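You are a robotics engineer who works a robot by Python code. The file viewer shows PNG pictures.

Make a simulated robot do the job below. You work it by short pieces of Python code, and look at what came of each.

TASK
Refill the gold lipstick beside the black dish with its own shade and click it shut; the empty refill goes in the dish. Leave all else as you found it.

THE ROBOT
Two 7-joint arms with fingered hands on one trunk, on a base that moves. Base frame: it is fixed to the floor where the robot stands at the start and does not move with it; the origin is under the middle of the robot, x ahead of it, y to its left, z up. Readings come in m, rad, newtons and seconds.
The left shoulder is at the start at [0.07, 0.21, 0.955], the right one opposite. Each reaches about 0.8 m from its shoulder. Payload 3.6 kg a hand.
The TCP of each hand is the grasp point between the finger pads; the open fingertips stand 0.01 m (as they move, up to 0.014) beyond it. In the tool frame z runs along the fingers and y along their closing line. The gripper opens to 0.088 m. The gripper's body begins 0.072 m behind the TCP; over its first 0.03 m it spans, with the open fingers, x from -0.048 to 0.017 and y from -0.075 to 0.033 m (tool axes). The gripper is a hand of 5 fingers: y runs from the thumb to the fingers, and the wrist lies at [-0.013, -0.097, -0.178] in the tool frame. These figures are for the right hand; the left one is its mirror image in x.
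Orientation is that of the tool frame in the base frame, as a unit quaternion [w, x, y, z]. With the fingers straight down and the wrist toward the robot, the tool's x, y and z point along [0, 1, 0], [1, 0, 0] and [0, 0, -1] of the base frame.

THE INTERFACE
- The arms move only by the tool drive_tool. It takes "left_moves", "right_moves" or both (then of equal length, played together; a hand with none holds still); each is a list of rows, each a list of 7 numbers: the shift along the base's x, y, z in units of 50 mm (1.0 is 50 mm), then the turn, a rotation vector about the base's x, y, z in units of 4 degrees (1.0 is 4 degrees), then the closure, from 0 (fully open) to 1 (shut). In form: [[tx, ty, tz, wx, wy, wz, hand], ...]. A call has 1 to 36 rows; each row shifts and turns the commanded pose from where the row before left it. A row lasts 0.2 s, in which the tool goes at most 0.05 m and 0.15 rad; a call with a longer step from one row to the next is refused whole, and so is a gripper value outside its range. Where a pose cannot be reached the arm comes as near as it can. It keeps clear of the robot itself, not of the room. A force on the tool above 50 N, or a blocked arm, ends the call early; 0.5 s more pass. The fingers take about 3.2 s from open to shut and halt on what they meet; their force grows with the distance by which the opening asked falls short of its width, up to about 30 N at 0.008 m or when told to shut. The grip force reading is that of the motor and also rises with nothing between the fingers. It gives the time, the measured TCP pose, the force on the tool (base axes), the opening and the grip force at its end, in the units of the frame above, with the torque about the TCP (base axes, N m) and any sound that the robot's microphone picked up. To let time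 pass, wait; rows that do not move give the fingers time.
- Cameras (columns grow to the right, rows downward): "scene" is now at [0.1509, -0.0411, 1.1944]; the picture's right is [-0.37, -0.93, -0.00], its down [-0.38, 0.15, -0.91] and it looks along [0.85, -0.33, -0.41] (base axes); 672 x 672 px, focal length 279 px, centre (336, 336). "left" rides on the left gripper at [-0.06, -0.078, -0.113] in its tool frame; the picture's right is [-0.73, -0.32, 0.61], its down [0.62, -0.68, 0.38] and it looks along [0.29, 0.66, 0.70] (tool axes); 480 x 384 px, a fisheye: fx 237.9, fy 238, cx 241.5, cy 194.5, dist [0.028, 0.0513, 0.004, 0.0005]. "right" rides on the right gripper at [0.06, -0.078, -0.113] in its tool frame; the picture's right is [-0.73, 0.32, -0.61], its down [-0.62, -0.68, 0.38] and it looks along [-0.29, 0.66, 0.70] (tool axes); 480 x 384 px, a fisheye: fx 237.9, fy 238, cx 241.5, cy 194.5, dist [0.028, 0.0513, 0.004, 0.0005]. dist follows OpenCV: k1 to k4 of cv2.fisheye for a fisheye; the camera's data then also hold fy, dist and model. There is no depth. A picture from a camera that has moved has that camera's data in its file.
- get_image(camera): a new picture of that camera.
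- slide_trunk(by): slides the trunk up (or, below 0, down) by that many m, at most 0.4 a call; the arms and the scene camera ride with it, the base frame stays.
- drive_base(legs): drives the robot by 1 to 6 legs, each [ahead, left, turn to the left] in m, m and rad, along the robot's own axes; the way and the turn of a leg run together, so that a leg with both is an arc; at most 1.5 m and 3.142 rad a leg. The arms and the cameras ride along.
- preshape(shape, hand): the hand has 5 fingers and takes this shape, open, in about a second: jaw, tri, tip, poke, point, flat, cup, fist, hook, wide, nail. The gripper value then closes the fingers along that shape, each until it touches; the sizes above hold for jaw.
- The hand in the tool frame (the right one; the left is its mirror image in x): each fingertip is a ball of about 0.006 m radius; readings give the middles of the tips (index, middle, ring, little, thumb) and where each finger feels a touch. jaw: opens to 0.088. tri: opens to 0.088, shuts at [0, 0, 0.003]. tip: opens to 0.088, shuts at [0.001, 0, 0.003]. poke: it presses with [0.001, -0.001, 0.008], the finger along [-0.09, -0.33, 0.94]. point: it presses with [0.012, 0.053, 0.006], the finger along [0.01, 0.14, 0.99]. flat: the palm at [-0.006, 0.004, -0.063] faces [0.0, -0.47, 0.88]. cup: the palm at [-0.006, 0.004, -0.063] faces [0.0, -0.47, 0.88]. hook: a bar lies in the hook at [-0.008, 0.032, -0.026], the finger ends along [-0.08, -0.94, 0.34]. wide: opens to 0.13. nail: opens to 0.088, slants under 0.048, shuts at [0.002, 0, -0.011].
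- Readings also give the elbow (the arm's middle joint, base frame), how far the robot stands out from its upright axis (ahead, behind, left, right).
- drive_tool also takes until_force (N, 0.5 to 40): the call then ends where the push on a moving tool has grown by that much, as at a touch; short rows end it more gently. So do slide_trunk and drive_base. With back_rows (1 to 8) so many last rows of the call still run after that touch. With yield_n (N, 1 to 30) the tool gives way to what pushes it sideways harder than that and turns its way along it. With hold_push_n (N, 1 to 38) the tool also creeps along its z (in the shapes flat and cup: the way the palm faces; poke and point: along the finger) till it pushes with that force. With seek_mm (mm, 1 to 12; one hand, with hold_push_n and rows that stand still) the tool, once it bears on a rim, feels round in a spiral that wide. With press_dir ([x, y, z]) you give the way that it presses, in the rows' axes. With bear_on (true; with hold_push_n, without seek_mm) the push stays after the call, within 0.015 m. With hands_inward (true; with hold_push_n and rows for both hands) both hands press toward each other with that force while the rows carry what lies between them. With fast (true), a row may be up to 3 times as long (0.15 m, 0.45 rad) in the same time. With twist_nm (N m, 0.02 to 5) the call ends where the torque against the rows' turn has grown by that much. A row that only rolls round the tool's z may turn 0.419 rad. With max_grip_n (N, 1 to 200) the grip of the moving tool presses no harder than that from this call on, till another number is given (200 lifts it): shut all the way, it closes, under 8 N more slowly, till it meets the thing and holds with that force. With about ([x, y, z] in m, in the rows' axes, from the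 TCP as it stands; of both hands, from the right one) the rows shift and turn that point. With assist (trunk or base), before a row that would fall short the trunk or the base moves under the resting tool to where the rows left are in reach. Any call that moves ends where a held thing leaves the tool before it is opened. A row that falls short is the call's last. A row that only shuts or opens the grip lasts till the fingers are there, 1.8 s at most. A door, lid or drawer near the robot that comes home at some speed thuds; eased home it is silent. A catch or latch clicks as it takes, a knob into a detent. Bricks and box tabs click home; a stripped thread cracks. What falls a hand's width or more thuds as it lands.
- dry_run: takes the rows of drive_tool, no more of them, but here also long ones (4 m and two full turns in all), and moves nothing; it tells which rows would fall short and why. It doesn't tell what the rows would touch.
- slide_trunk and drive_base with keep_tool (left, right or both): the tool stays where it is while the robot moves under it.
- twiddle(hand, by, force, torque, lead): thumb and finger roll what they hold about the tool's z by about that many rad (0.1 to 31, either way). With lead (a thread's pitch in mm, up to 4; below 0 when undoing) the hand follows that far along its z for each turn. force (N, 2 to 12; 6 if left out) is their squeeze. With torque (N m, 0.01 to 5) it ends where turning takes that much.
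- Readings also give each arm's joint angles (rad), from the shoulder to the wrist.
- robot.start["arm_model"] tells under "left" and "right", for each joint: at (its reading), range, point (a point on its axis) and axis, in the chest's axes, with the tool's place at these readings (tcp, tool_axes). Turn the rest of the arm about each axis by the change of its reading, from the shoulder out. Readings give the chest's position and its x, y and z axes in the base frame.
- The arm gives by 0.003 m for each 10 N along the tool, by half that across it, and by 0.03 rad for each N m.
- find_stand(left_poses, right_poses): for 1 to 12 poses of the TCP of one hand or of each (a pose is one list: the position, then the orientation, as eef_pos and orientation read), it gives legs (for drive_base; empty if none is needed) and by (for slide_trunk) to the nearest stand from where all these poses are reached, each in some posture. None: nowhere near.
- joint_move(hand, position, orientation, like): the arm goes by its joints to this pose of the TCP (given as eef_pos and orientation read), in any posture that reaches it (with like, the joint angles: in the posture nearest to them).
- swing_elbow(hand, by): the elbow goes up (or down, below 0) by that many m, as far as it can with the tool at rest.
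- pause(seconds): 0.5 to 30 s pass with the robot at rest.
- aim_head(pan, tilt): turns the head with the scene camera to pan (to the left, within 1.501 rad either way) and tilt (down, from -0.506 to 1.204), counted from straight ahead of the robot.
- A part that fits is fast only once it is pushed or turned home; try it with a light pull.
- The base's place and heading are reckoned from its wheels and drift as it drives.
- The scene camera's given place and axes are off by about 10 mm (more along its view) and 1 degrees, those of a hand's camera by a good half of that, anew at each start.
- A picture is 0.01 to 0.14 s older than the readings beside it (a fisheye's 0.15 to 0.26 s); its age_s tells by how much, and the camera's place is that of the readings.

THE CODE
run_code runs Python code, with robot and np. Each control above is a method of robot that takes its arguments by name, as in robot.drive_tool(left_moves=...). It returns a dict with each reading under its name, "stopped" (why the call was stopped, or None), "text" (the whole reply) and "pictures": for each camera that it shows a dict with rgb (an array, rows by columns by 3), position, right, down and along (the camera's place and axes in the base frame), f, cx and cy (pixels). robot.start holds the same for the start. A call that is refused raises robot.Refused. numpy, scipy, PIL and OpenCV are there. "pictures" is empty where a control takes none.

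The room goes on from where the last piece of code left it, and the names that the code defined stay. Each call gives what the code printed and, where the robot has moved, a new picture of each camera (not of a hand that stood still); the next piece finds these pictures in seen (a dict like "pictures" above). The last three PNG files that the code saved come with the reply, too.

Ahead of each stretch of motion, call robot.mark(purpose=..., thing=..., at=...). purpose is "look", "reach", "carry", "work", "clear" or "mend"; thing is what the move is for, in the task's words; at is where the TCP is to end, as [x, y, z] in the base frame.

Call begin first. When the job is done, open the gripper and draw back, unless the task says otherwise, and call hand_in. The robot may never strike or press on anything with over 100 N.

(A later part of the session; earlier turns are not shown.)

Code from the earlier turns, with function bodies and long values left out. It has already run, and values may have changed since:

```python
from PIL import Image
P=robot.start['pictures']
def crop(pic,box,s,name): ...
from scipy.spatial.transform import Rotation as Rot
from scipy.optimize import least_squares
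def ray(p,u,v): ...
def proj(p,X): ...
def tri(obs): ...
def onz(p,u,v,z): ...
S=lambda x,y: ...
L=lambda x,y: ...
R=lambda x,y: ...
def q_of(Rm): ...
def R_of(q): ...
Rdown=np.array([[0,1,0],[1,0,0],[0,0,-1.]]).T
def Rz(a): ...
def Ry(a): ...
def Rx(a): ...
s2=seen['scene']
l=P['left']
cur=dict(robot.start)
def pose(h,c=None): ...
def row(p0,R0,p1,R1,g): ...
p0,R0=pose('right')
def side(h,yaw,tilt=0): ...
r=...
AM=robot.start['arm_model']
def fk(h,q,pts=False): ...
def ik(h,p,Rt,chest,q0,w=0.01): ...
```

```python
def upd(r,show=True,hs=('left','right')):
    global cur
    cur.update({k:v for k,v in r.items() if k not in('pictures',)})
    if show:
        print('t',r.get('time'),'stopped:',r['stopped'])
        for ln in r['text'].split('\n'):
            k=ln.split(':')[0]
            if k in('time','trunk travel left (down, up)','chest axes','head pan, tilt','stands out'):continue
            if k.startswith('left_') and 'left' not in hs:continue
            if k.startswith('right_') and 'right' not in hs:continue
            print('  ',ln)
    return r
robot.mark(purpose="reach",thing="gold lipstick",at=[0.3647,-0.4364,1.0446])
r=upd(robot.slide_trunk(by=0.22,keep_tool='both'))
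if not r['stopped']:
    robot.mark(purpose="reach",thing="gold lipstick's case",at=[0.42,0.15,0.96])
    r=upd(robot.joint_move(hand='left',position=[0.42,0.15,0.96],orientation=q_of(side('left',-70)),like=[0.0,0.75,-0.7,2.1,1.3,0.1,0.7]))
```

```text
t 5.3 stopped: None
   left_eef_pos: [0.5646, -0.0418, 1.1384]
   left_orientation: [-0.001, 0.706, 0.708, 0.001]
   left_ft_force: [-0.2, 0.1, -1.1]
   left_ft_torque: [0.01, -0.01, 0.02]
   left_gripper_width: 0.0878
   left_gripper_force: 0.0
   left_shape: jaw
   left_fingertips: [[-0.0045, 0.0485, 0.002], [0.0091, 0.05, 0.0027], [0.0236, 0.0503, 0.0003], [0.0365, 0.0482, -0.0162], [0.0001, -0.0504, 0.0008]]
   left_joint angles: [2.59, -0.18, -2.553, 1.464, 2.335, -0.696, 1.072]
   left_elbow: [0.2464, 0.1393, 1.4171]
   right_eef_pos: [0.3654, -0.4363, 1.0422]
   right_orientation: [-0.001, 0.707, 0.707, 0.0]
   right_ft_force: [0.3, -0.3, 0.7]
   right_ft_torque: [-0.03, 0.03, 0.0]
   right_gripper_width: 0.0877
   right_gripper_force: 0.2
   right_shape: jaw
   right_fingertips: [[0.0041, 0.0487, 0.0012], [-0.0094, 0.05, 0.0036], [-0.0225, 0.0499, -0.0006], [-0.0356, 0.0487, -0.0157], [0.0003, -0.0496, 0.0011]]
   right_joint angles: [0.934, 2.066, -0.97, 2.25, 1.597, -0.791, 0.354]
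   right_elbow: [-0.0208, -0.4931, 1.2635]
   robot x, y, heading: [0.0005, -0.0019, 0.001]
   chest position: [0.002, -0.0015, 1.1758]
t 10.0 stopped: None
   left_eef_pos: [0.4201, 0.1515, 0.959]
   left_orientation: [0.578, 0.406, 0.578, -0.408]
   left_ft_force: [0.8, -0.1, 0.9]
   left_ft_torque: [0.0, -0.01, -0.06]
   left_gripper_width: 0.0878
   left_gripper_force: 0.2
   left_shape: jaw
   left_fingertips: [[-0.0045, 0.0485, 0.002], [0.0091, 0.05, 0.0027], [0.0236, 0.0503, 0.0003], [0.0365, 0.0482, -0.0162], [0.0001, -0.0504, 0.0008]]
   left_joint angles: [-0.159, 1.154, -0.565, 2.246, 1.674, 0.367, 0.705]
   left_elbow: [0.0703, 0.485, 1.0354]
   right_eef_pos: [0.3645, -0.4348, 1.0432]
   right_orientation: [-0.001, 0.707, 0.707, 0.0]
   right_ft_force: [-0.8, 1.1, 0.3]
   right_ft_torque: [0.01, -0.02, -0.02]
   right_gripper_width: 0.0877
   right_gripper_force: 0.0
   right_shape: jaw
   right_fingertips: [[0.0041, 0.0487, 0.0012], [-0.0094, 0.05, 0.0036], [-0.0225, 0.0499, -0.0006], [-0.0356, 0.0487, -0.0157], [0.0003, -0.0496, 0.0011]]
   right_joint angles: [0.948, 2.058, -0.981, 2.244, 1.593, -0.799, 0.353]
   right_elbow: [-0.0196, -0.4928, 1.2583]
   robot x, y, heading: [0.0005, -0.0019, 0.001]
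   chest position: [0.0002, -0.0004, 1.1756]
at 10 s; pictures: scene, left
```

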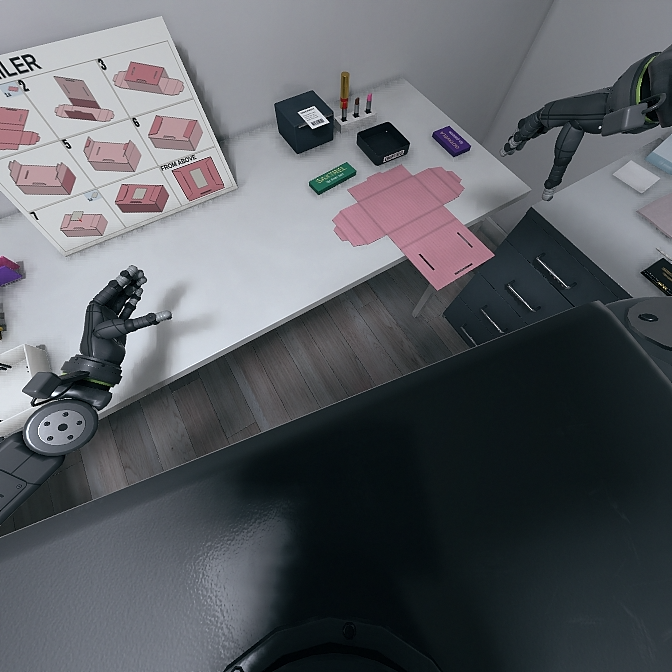

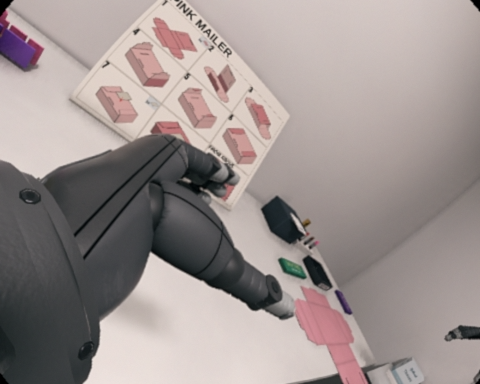

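```python
s3=seen['scene'];l3=seen['left']
print('board br',onz(s3,237,188,0.785),tri([(s3,237,188),(l3,229,210),(P['left'],297,200)]))
print('board tr',tri([(s3,163,16),(l3,290,117),(P['left'],192,109)]))
print('board bl',onz(s3,67,256,0.785),tri([(s3,67,256),(l3,70,98)]))
print('tray',onz(s3,47,345,0.83),onz(s3,55,375,0.785))
for n,uv in dict(g1=(309,181),g2=(347,162),g3=(356,171),g4=(318,192)).items():print(n,onz(s3,*uv,0.80))
```

```text
board br [ 0.8105 -0.0105  0.785 ] (array([ 0.7869, -0.0227,  0.8033]), [0.0118, 0.0018, 0.0106])
board tr (array([ 0.9346, -0.0018,  1.067 ]), [0.0082, 0.0029, 0.0054])
board bl [0.7437 0.4281 0.785 ] (array([0.6933, 0.386 , 0.823 ]), [0.0091, 0.0091])
tray [0.4845 0.4371 0.83  ] [0.4419 0.4631 0.785 ]
g1 [ 0.746  -0.1962  0.8   ]
g2 [ 0.7753 -0.318   0.8   ]
g3 [ 0.7343 -0.3277  0.8   ]
g4 [ 0.7001 -0.205   0.8   ]
at 10 s; pictures: none, as the robot has not moved
```

```python
robot.mark(purpose="reach",thing="gold lipstick",at=[0.675,-0.625,1.043])
r=upd(robot.drive_base(legs=[[0.31,-0.19,0.0]]))
r=upd(robot.aim_head(pan=-0.15,tilt=0.80),show=False)
print(r['head pan, tilt'])
```

```text
t 12.7 stopped: None
   left_eef_pos: [0.7275, -0.0381, 0.959]
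   left_orientation: [0.577, 0.406, 0.578, -0.41]
   left_ft_force: [0.1, 0.1, -0.1]
   left_ft_torque: [-0.02, -0.01, 0.0]
   left_gripper_width: 0.0878
   left_gripper_force: 0.1
   left_shape: jaw
   left_fingertips: [[-0.0045, 0.0485, 0.002], [0.0091, 0.05, 0.0027], [0.0236, 0.0503, 0.0003], [0.0365, 0.0482, -0.0162], [0.0001, -0.0504, 0.0008]]
   left_joint angles: [-0.159, 1.154, -0.565, 2.248, 1.676, 0.368, 0.702]
   left_elbow: [0.3779, 0.2998, 1.0375]
   right_eef_pos: [0.6704, -0.6239, 1.0432]
   right_orientation: [-0.002, 0.708, 0.706, -0.001]
   right_ft_force: [1.0, 0.5, -0.8]
   right_ft_torque: [0.01, -0.01, -0.02]
   right_gripper_width: 0.0877
   right_gripper_force: 0.1
   right_shape: jaw
   right_fingertips: [[0.0041, 0.0487, 0.0012], [-0.0094, 0.05, 0.0036], [-0.0225, 0.0499, -0.0006], [-0.0356, 0.0487, -0.0157], [0.0003, -0.0496, 0.0011]]
   right_joint angles: [0.948, 2.058, -0.981, 2.244, 1.593, -0.799, 0.351]
   right_elbow: [0.285, -0.6791, 1.2607]
   robot x, y, heading: [0.3097, -0.1875, -0.002]
   chest position: [0.3099, -0.1876, 1.1754]
[-0.15, 0.798]
at 14 s; pictures: scene, right, left
```

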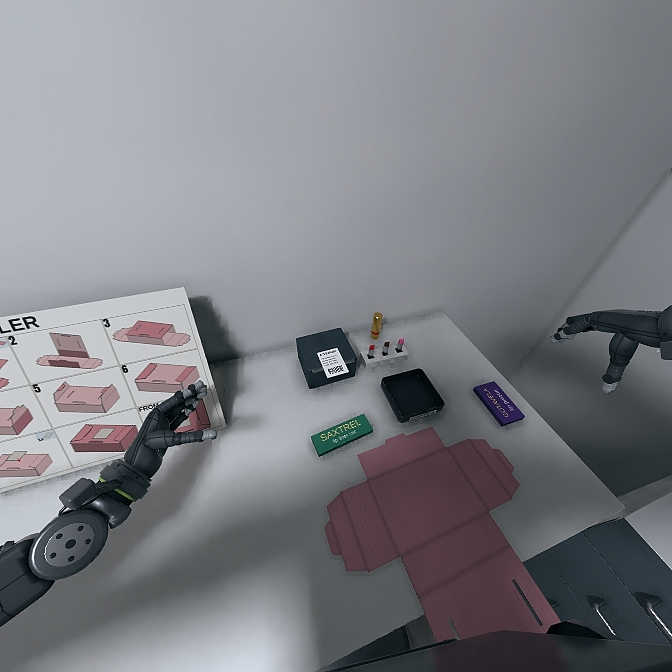

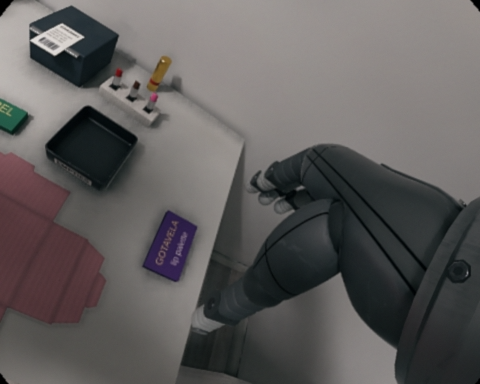

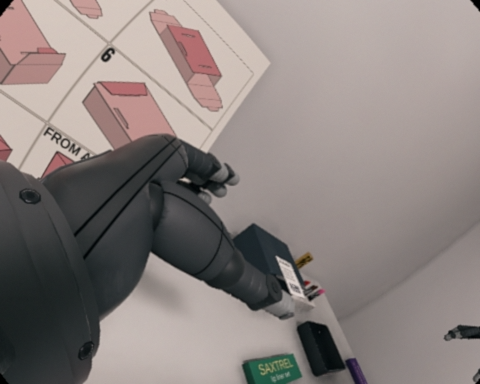

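```python
V={}
def grab(name,cams=('scene','left','right'),n=4):
    V.setdefault(name,{})
    for c in cams:
        acc=[]
        for i in range(n):
            p=robot.get_image(camera=c)['pictures'][c];acc.append(np.asarray(p['rgb'],float))
        p=dict(p);p['rgb']=np.mean(acc,0);p['cam']=c;p['state']={k:v for k,v in cur.items() if k not in('pictures','arm_model','text')}
        V[name][c]=p
    return V[name]
from PIL import ImageDraw
def zoom(p,box,s,name,pts=(),gamma=1.0,grid=10):
    rgb=np.clip((np.asarray(p['rgb'])/255.)**gamma*255,0,255).astype(np.uint8)
    im=Image.fromarray(rgb).crop(box);im=im.resize((int(im.width*s),int(im.height*s)),Image.BICUBIC)
    d=ImageDraw.Draw(im)
    if grid:
        for u in range((box[0]//grid+1)*grid,box[2],grid):
            x=(u+.5-box[0])*s;d.line([x,0,x,8],fill=(255,255,0));d.text((x-9,9),str(u),fill=(255,255,0))
        for v in range((box[1]//grid+1)*grid,box[3],grid):
            y=(v+.5-box[1])*s;d.line([0,y,8,y],fill=(255,255,0));d.text((10,y-5),str(v),fill=(255,255,0))
    for q in pts:
        x=(q[0]+.5-box[0])*s;y=(q[1]+.5-box[1])*s
        rr=q[2]*s if len(q)>2 else 1.5
        d.ellipse([x-rr,y-rr,x+rr,y+rr],outline=(0,255,0))
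    im.save(name)
v=grab('A')
zoom(v['scene'],(285,300,455,430),6,'a.png')
zoom(v['right'],(20,0,190,200),6,'b.png')
zoom(v['left'],(220,210,380,384),6,'c.png')
```

```text
at 14 s; pictures: a.png, b.png, c.png
```

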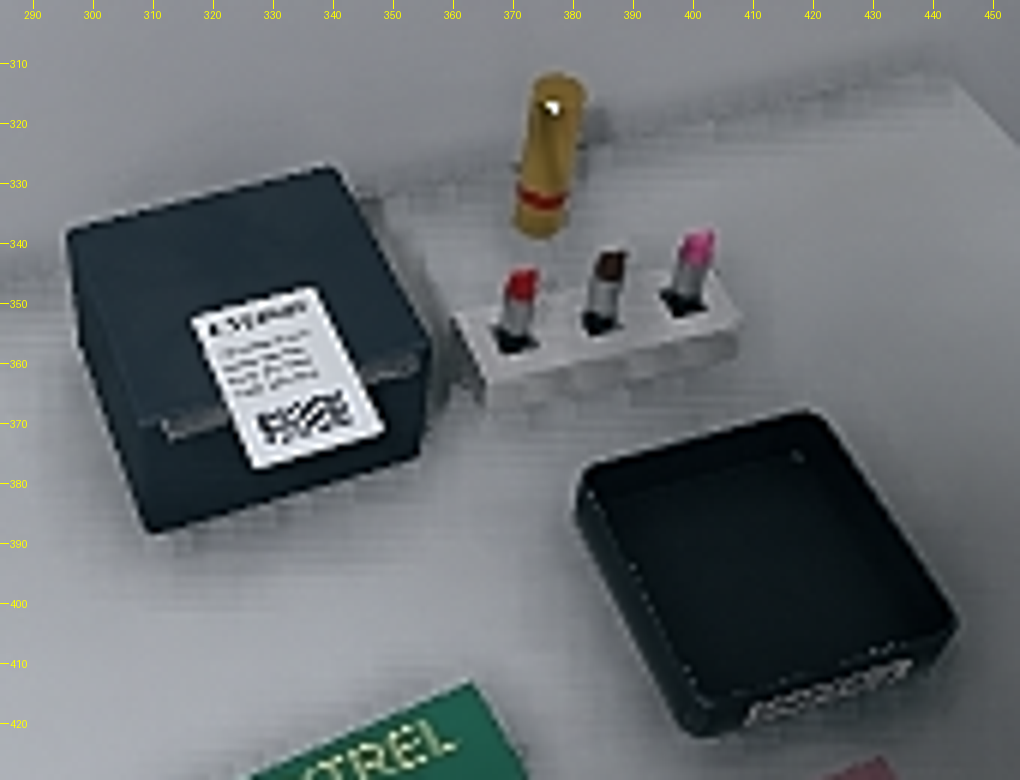

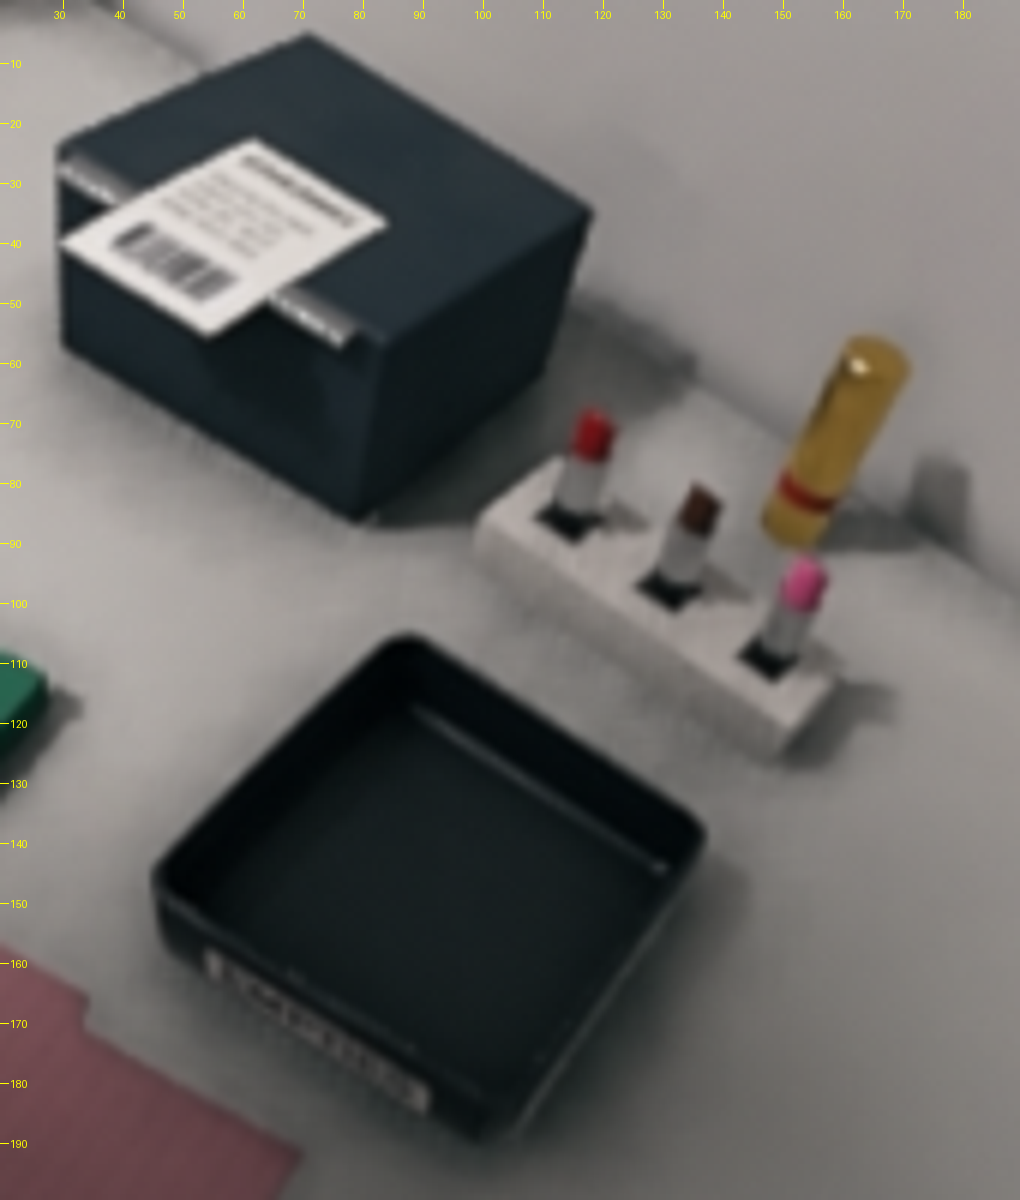

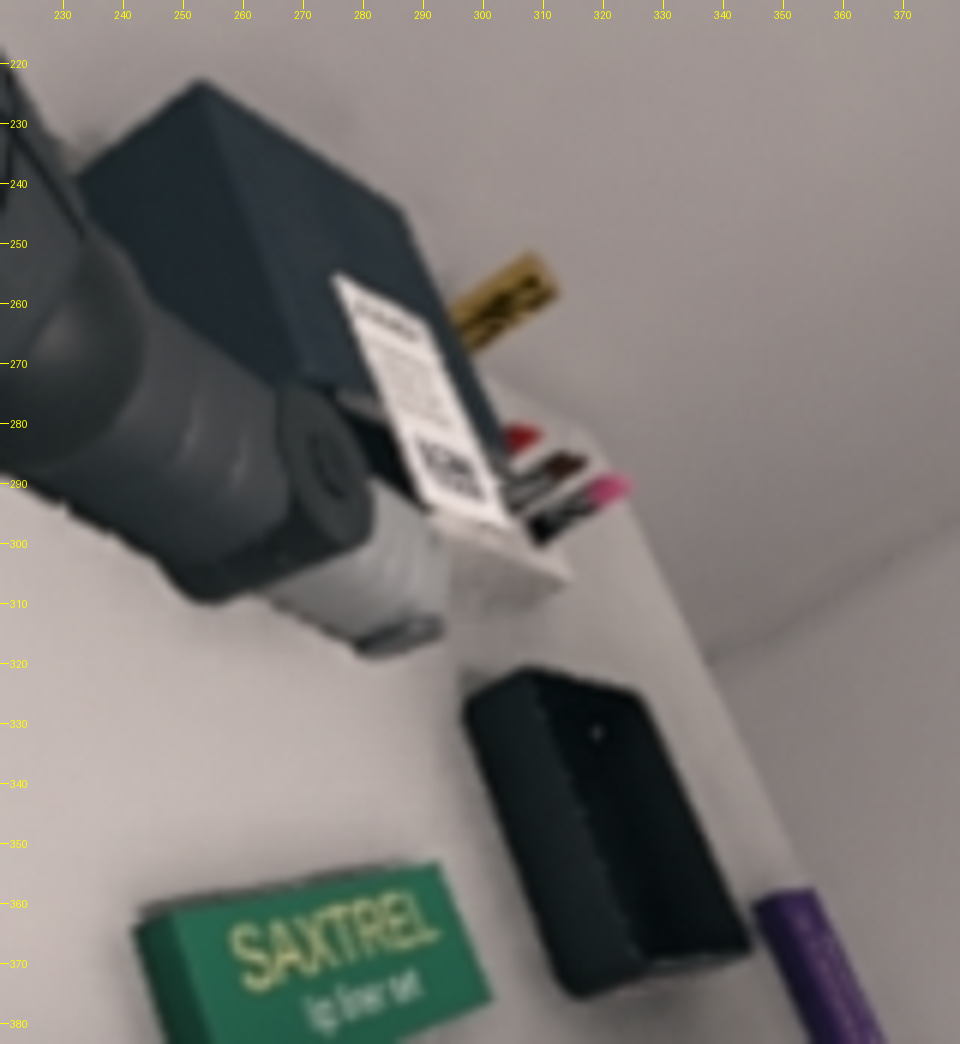

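```python
OBS={}  # (view,cam)->{name:(u,v)}
def addobs(view,cam,box,s,d):
    OBS.setdefault((view,cam),{}).update({k:(box[0]+x/s-.5,box[1]+y/s-.5) for k,(x,y) in d.items()})
addobs('A','scene',(285,300),6,dict(lab1=(190,316),lab2=(316,286),lab3=(386,432),lab4=(254,470),box1=(66,231),box2=(335,165),boxb3=(421,456),boxb4=(149,535),top=(558,93),bot=(539,221),g2=(472,680),corner=(948,78)))
addobs('A','right',(20,0),6,dict(lab1=(253,137),lab2=(390,223),lab3=(210,339),lab4=(58,242),box1=(308,32),box2=(595,210),boxb3=(357,525),boxb4=(62,346),top=(875,361),bot=(792,526)))
addobs('A','left',(220,210),6,dict(lab1=(332,271),lab2=(422,320),lab3=(510,528),box1=(202,77),box2=(402,205),top=(546,272),g2=(440,862),g3=(493,998)))
for n in ['lab1','lab2','lab3','lab4','box1','box2','boxb3','boxb4','top','bot']:
    o=[(V[a][c],*OBS[a,c][n]) for (a,c) in OBS if n in OBS[a,c]]
    print(n,tri(o), tri(o[1:]) if len(o)>2 else '')
```

```text
lab1 (array([ 0.8906, -0.2276,  0.8774]), [0.0087, 0.006, 0.0068]) (array([ 0.8937, -0.2336,  0.8792]), [0.0034, 0.0034])
lab2 (array([ 0.9002, -0.2788,  0.877 ]), [0.0087, 0.0056, 0.0071]) (array([ 0.9034, -0.284 ,  0.8792]), [0.0036, 0.0036])
lab3 (array([ 0.8259, -0.2931,  0.8751]), [0.0089, 0.0056, 0.0086]) (array([ 0.829 , -0.2988,  0.8777]), [0.0048, 0.0048])
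lab4 (array([ 0.8213, -0.2375,  0.8625]), [0.0038, 0.0038]) 
box1 (array([ 0.9459, -0.1833,  0.876 ]), [0.01, 0.007, 0.0069]) (array([ 0.9492, -0.19  ,  0.8776]), [0.0032, 0.0032])
box2 (array([ 0.9694, -0.299 ,  0.8756]), [0.0089, 0.0059, 0.0068]) (array([ 0.9725, -0.3042,  0.8778]), [0.0035, 0.0035])
boxb3 (array([ 0.8733, -0.3157,  0.7861]), [0.0048, 0.0048]) 
boxb4 (array([ 0.8522, -0.1951,  0.7832]), [0.0041, 0.0041]) 
top (array([ 0.9935, -0.4037,  0.8832]), [0.0092, 0.0057, 0.0072]) (array([ 0.997 , -0.4085,  0.8858]), [0.0038, 0.0038])
bot (array([ 1.0073, -0.4035,  0.7848]), [0.0064, 0.0064])
at 14 s; pictures: none, as the robot has not moved
```

```python
from scipy.spatial.transform import Slerp
G={'left':0.0,'right':0.0}
def mkrows(h,wps,vmax=0.035,wmax=0.11,n=None,smooth=True):
    """wps: list of (pos,R or None,g or None); eased path with rounded corners"""
    p,Rm=pose(h);g=G[h]
    Ps=[p];Rs=[Rm];Gs=[g]
    for w in wps:
        Ps.append(np.array(w[0],float));Rs.append(Rs[-1] if w[1] is None else w[1]);Gs.append(Gs[-1] if w[2] is None else w[2])
    seg=[max(np.linalg.norm(Ps[i+1]-Ps[i])/vmax,Rot.from_matrix(Rs[i+1]@Rs[i].T).magnitude()/wmax,1e-3) for i in range(len(wps))]
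    T=np.r_[0,np.cumsum(seg)]
    N=n or int(np.ceil(T[-1]))+2
    wt=np.ones(N)
    if N>=5: wt[0]=wt[-1]=0.3;wt[1]=wt[-2]=0.7
    elif N>=3: wt[0]=wt[-1]=0.5
    ss=np.clip(np.cumsum(wt)/wt.sum()*T[-1],0,T[-1])
    sl=Slerp(T,Rot.from_matrix(np.array(Rs)));Ps=np.array(Ps)
    f=lambda s:np.array([np.interp(s,T,Ps[:,k]) for k in range(3)])
    rows=[];pp,RR=p,Rm
    for s in ss:
        hw=min(1.0,s,T[-1]-s) if smooth else 0
        q=np.mean([f(x) for x in np.linspace(s-hw,s+hw,9)],0);Rq=sl(s).as_matrix()
        rows.append([float(x) for x in row(pp,RR,q,Rq,float(np.clip(np.interp(s,T,Gs),0,1)))]);pp,RR=q,Rq
    return rows
def go(h,wps,vmax=0.035,wmax=0.11,n=None,dry=False,hold=0,smooth=True,hs=None,**kw):
    rows=mkrows(h,wps,vmax,wmax,n,smooth)
    rows+= [[0,0,0,0,0,0,rows[-1][6]]]*hold
    if dry:
        print(len(rows),robot.dry_run(**{h+'_moves':rows})['text']);return
    r=robot.drive_tool(**{h+'_moves':rows},**kw);G[h]=rows[-1][6]
    return upd(r,hs=hs or (h,))
robot.mark(purpose="reach",thing="gold lipstick",at=[0.995,-0.405,0.868])
upd(robot.preshape(shape='tri',hand='right'),hs=('right',))
go('right',[([0.995,-0.405,0.868],Rz(25)@Rdown,0.5)],dry=True)
go('right',[([0.995,-0.405,0.97],Rz(25)@Rdown,0.5)],dry=True)
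go('right',[([0.925,-0.44,0.965],Rz(20)@Rdown,0.45)])
v=grab('B')
zoom(v['right'],(0,0,480,384),2.5,'a.png',grid=20)
```

```text
t 14.9 stopped: None
   right_eef_pos: [0.669, -0.6235, 1.0435]
   right_orientation: [-0.001, 0.708, 0.706, 0.0]
   right_ft_force: [-0.7, 0.0, -0.3]
   right_ft_torque: [-0.03, -0.03, 0.0]
   right_gripper_width: 0.0863
   right_gripper_force: 0.1
   right_shape: tri
   right_fingertips: [[0.0072, 0.0487, 0.0014], [-0.0068, 0.0498, 0.0031], [-0.0204, -0.0053, -0.0413], [-0.031, -0.0077, -0.0453], [0.0003, -0.0496, 0.0011]]
   right_joint angles: [0.948, 2.058, -0.981, 2.244, 1.593, -0.799, 0.353]
   right_elbow: [0.285, -0.6791, 1.2607]
   robot x, y, heading: [0.3097, -0.1875, -0.002]
   chest position: [0.3069, -0.1861, 1.1743]
15 every row is in reach
right fingertips at the last pose, as now bent (base frame): [[1.037, -0.377, 0.867], [1.043, -0.389, 0.866], [0.999, -0.425, 0.911], [1.001, -0.436, 0.916], [0.95, -0.425, 0.868]]
14 every row is in reach
right fingertips at the last pose, as now bent (base frame): [[1.036, -0.377, 0.969], [1.043, -0.389, 0.968], [0.999, -0.425, 1.013], [1.001, -0.436, 1.018], [0.95, -0.425, 0.97]]
t 18.4 stopped: None
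   right_eef_pos: [0.9244, -0.439, 0.9634]
   right_orientation: [-0.002, 0.575, 0.818, 0.001]
   right_ft_force: [0.1, 0.4, -0.1]
   right_ft_torque: [0.01, -0.03, 0.01]
   right_gripper_width: 0.0482
   right_gripper_force: 0.0
   right_shape: tri
   right_fingertips: [[0.007, 0.0302, 0.0034], [-0.0079, 0.0299, 0.0025], [-0.0211, -0.0059, -0.0461], [-0.0311, -0.007, -0.0518], [-0.0002, -0.0309, 0.0027]]
   right_joint angles: [1.065, 0.838, -0.909, 1.545, 1.093, -1.182, 0.213]
   right_elbow: [0.5773, -0.6111, 1.0811]
   right joints allow a turn about the tool's z of: [1.92, -1.047]
   robot x, y, heading: [0.3097, -0.1875, -0.002]
   chest position: [0.309, -0.1863, 1.1747]
at 18 s; pictures: scene, right, a.png
```

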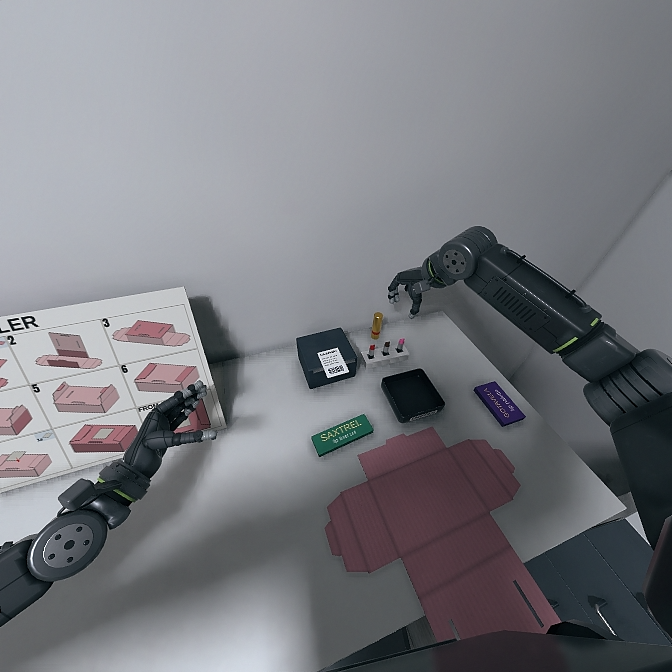

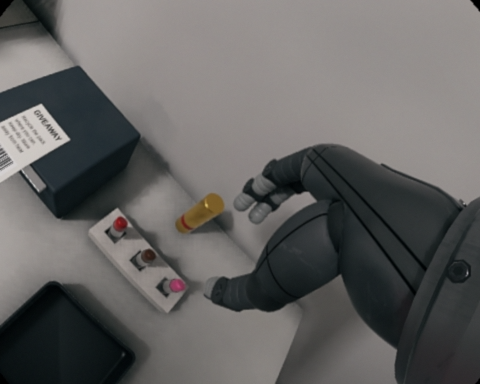

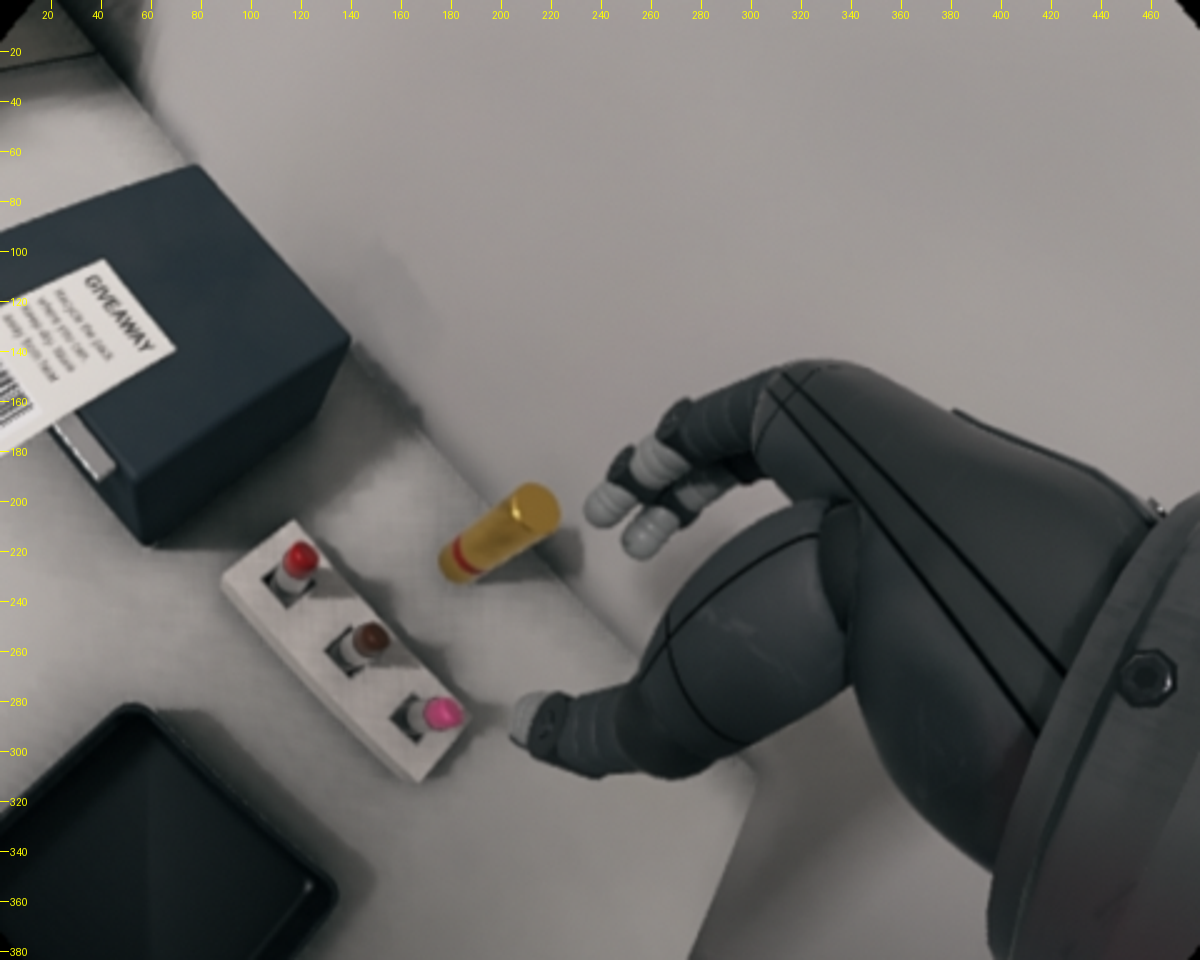

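```python
def tips(h,st=None):
    st=st or cur;p,Rm=pose(h,st);return np.array(st[h+'_fingertips'])@Rm.T+p
def tipmarks(p,h,st=None):
    return [(*proj(p,X),0.006*p['f']/np.linalg.norm(X-p['position'])) for X in tips(h,st or p['state'])[[0,1,4]]]
v=V['B']
zoom(v['right'],(165,160,295,320),7,'a.png',tipmarks(v['right'],'right'))
zoom(v['right'],(0,55,200,320),4.5,'b.png')
zoom(v['scene'],(350,270,450,380),9,'c.png',tipmarks(v['scene'],'right'))
for k in 'AB':
    p,Rm=pose('right',V[k]['right']['state']);c=V[k]['right']
    print(Rm.T@(c['position']-p),Rm.T@c['right'],Rm.T@c['along'])
```

```text
[ 0.0606 -0.0765 -0.1152] [-0.7259  0.3227 -0.6073] [-0.291   0.6559  0.6965]
[ 0.0593 -0.0782 -0.1153] [-0.7251  0.3227 -0.6084] [-0.2916  0.6565  0.6956]
at 18 s; pictures: a.png, b.png, c.png
```

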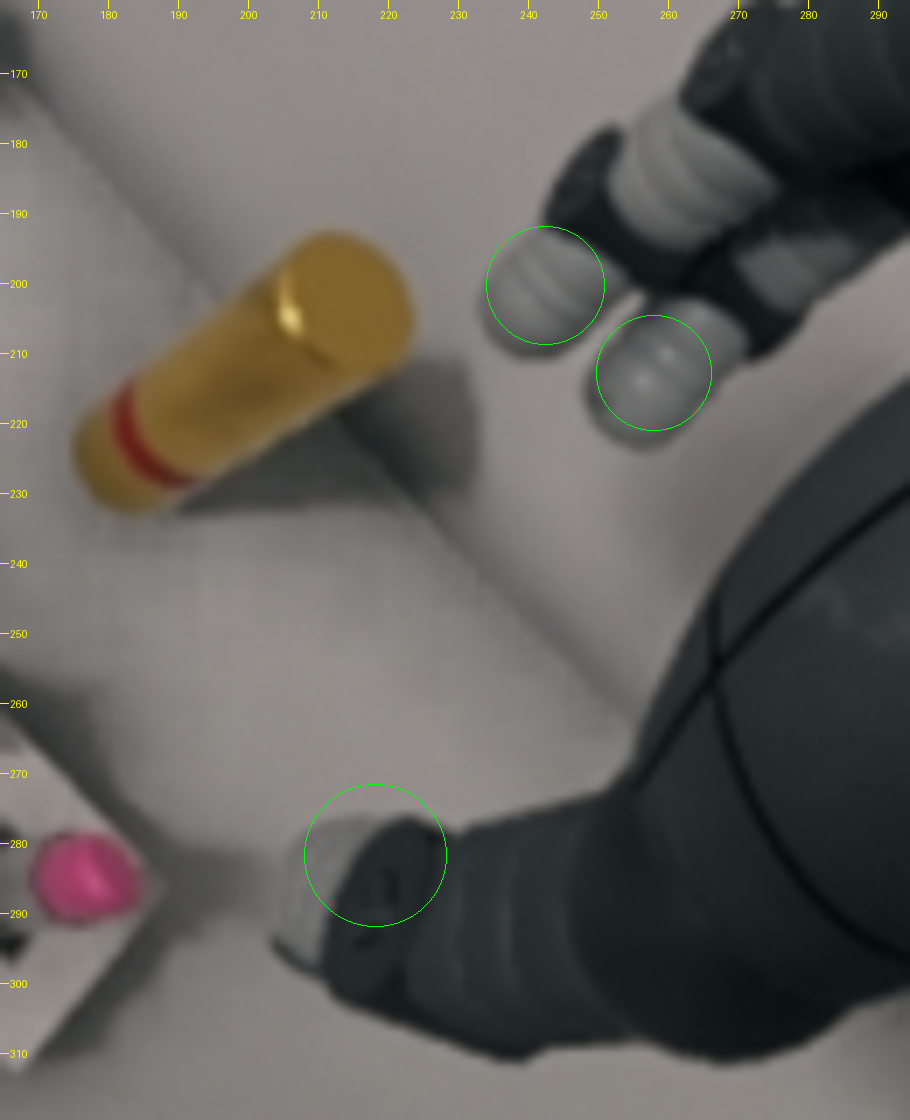

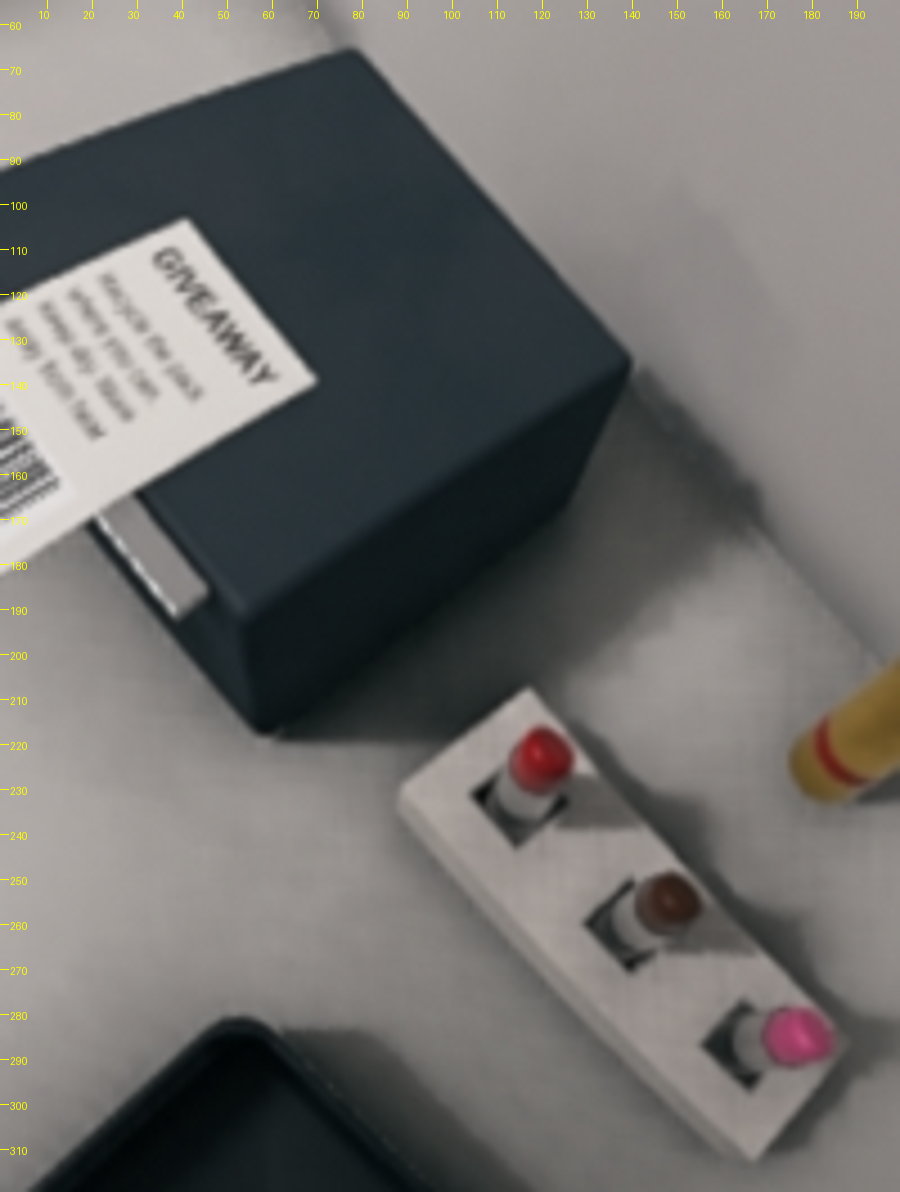

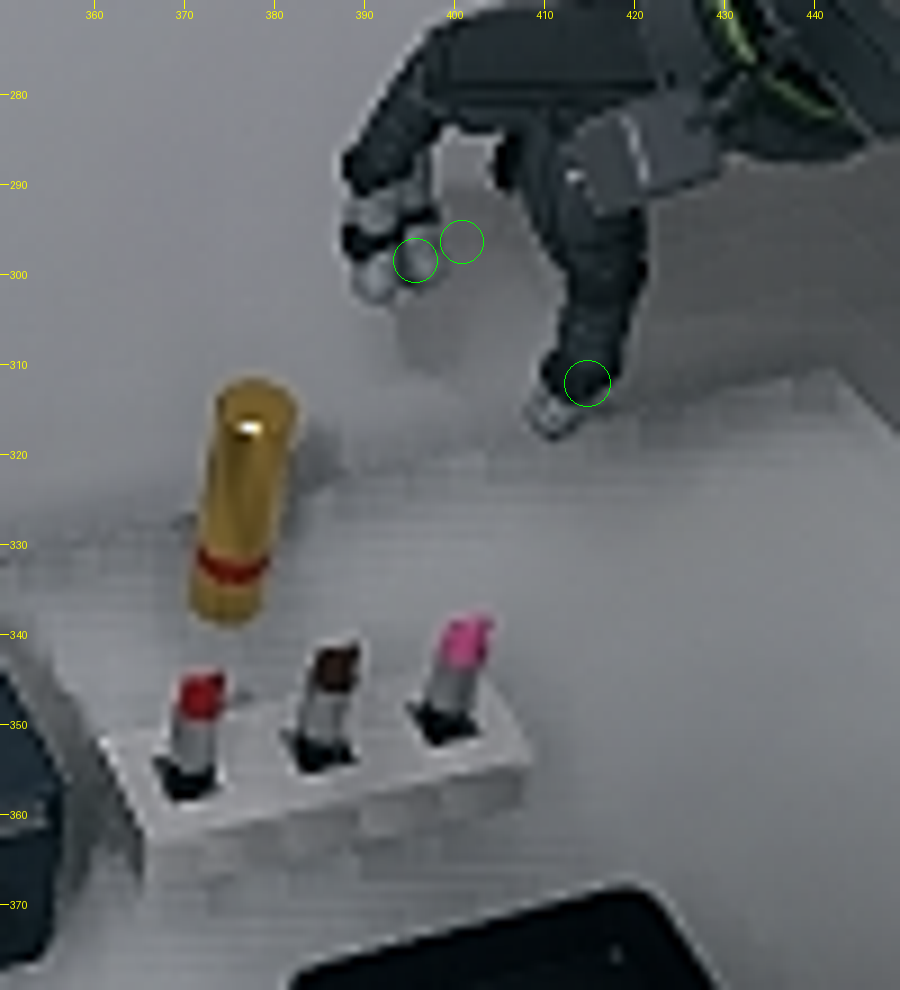

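```python
r=robot.get_image(camera='right');print(r.keys(),r['text'][:300])
v=V['A']
zoom(v['left'],(190,140,320,330),6,'a.png',tipmarks(v['left'],'left'),gamma=.8)
zoom(v['scene'],(160,370,240,450),10,'b.png',tipmarks(v['scene'],'left'),gamma=.8)
zoom(v['right'],(175,150,305,345),6,'c.png',tipmarks(v['right'],'right'),gamma=.8)
for h in ('left','right'):
    p,Rm=pose(h,robot.start);c=P[h]
    print(Rm.T@(c['position']-p),Rm.T@c['right'],Rm.T@c['along'])
print(V['A']['scene']['position'],V['B']['scene']['position'],V['A']['left']['position'],V['B']['left']['position'])
```

```text
dict_keys(['stopped', 'text', 'taken', 'pictures']) taken
[-0.0609 -0.0788 -0.1139] [-0.7274 -0.323   0.6054] [0.2872 0.6579 0.6962]
[ 0.0583 -0.0771 -0.1129] [-0.7259  0.3219 -0.6079] [-0.2914  0.6566  0.6957]
[ 0.4479 -0.2008  1.3773] [ 0.4497 -0.2001  1.3762] [0.6157 0.0421 1.0201] [0.6159 0.0426 1.02  ]
at 18 s; pictures: a.png, b.png, c.png
```

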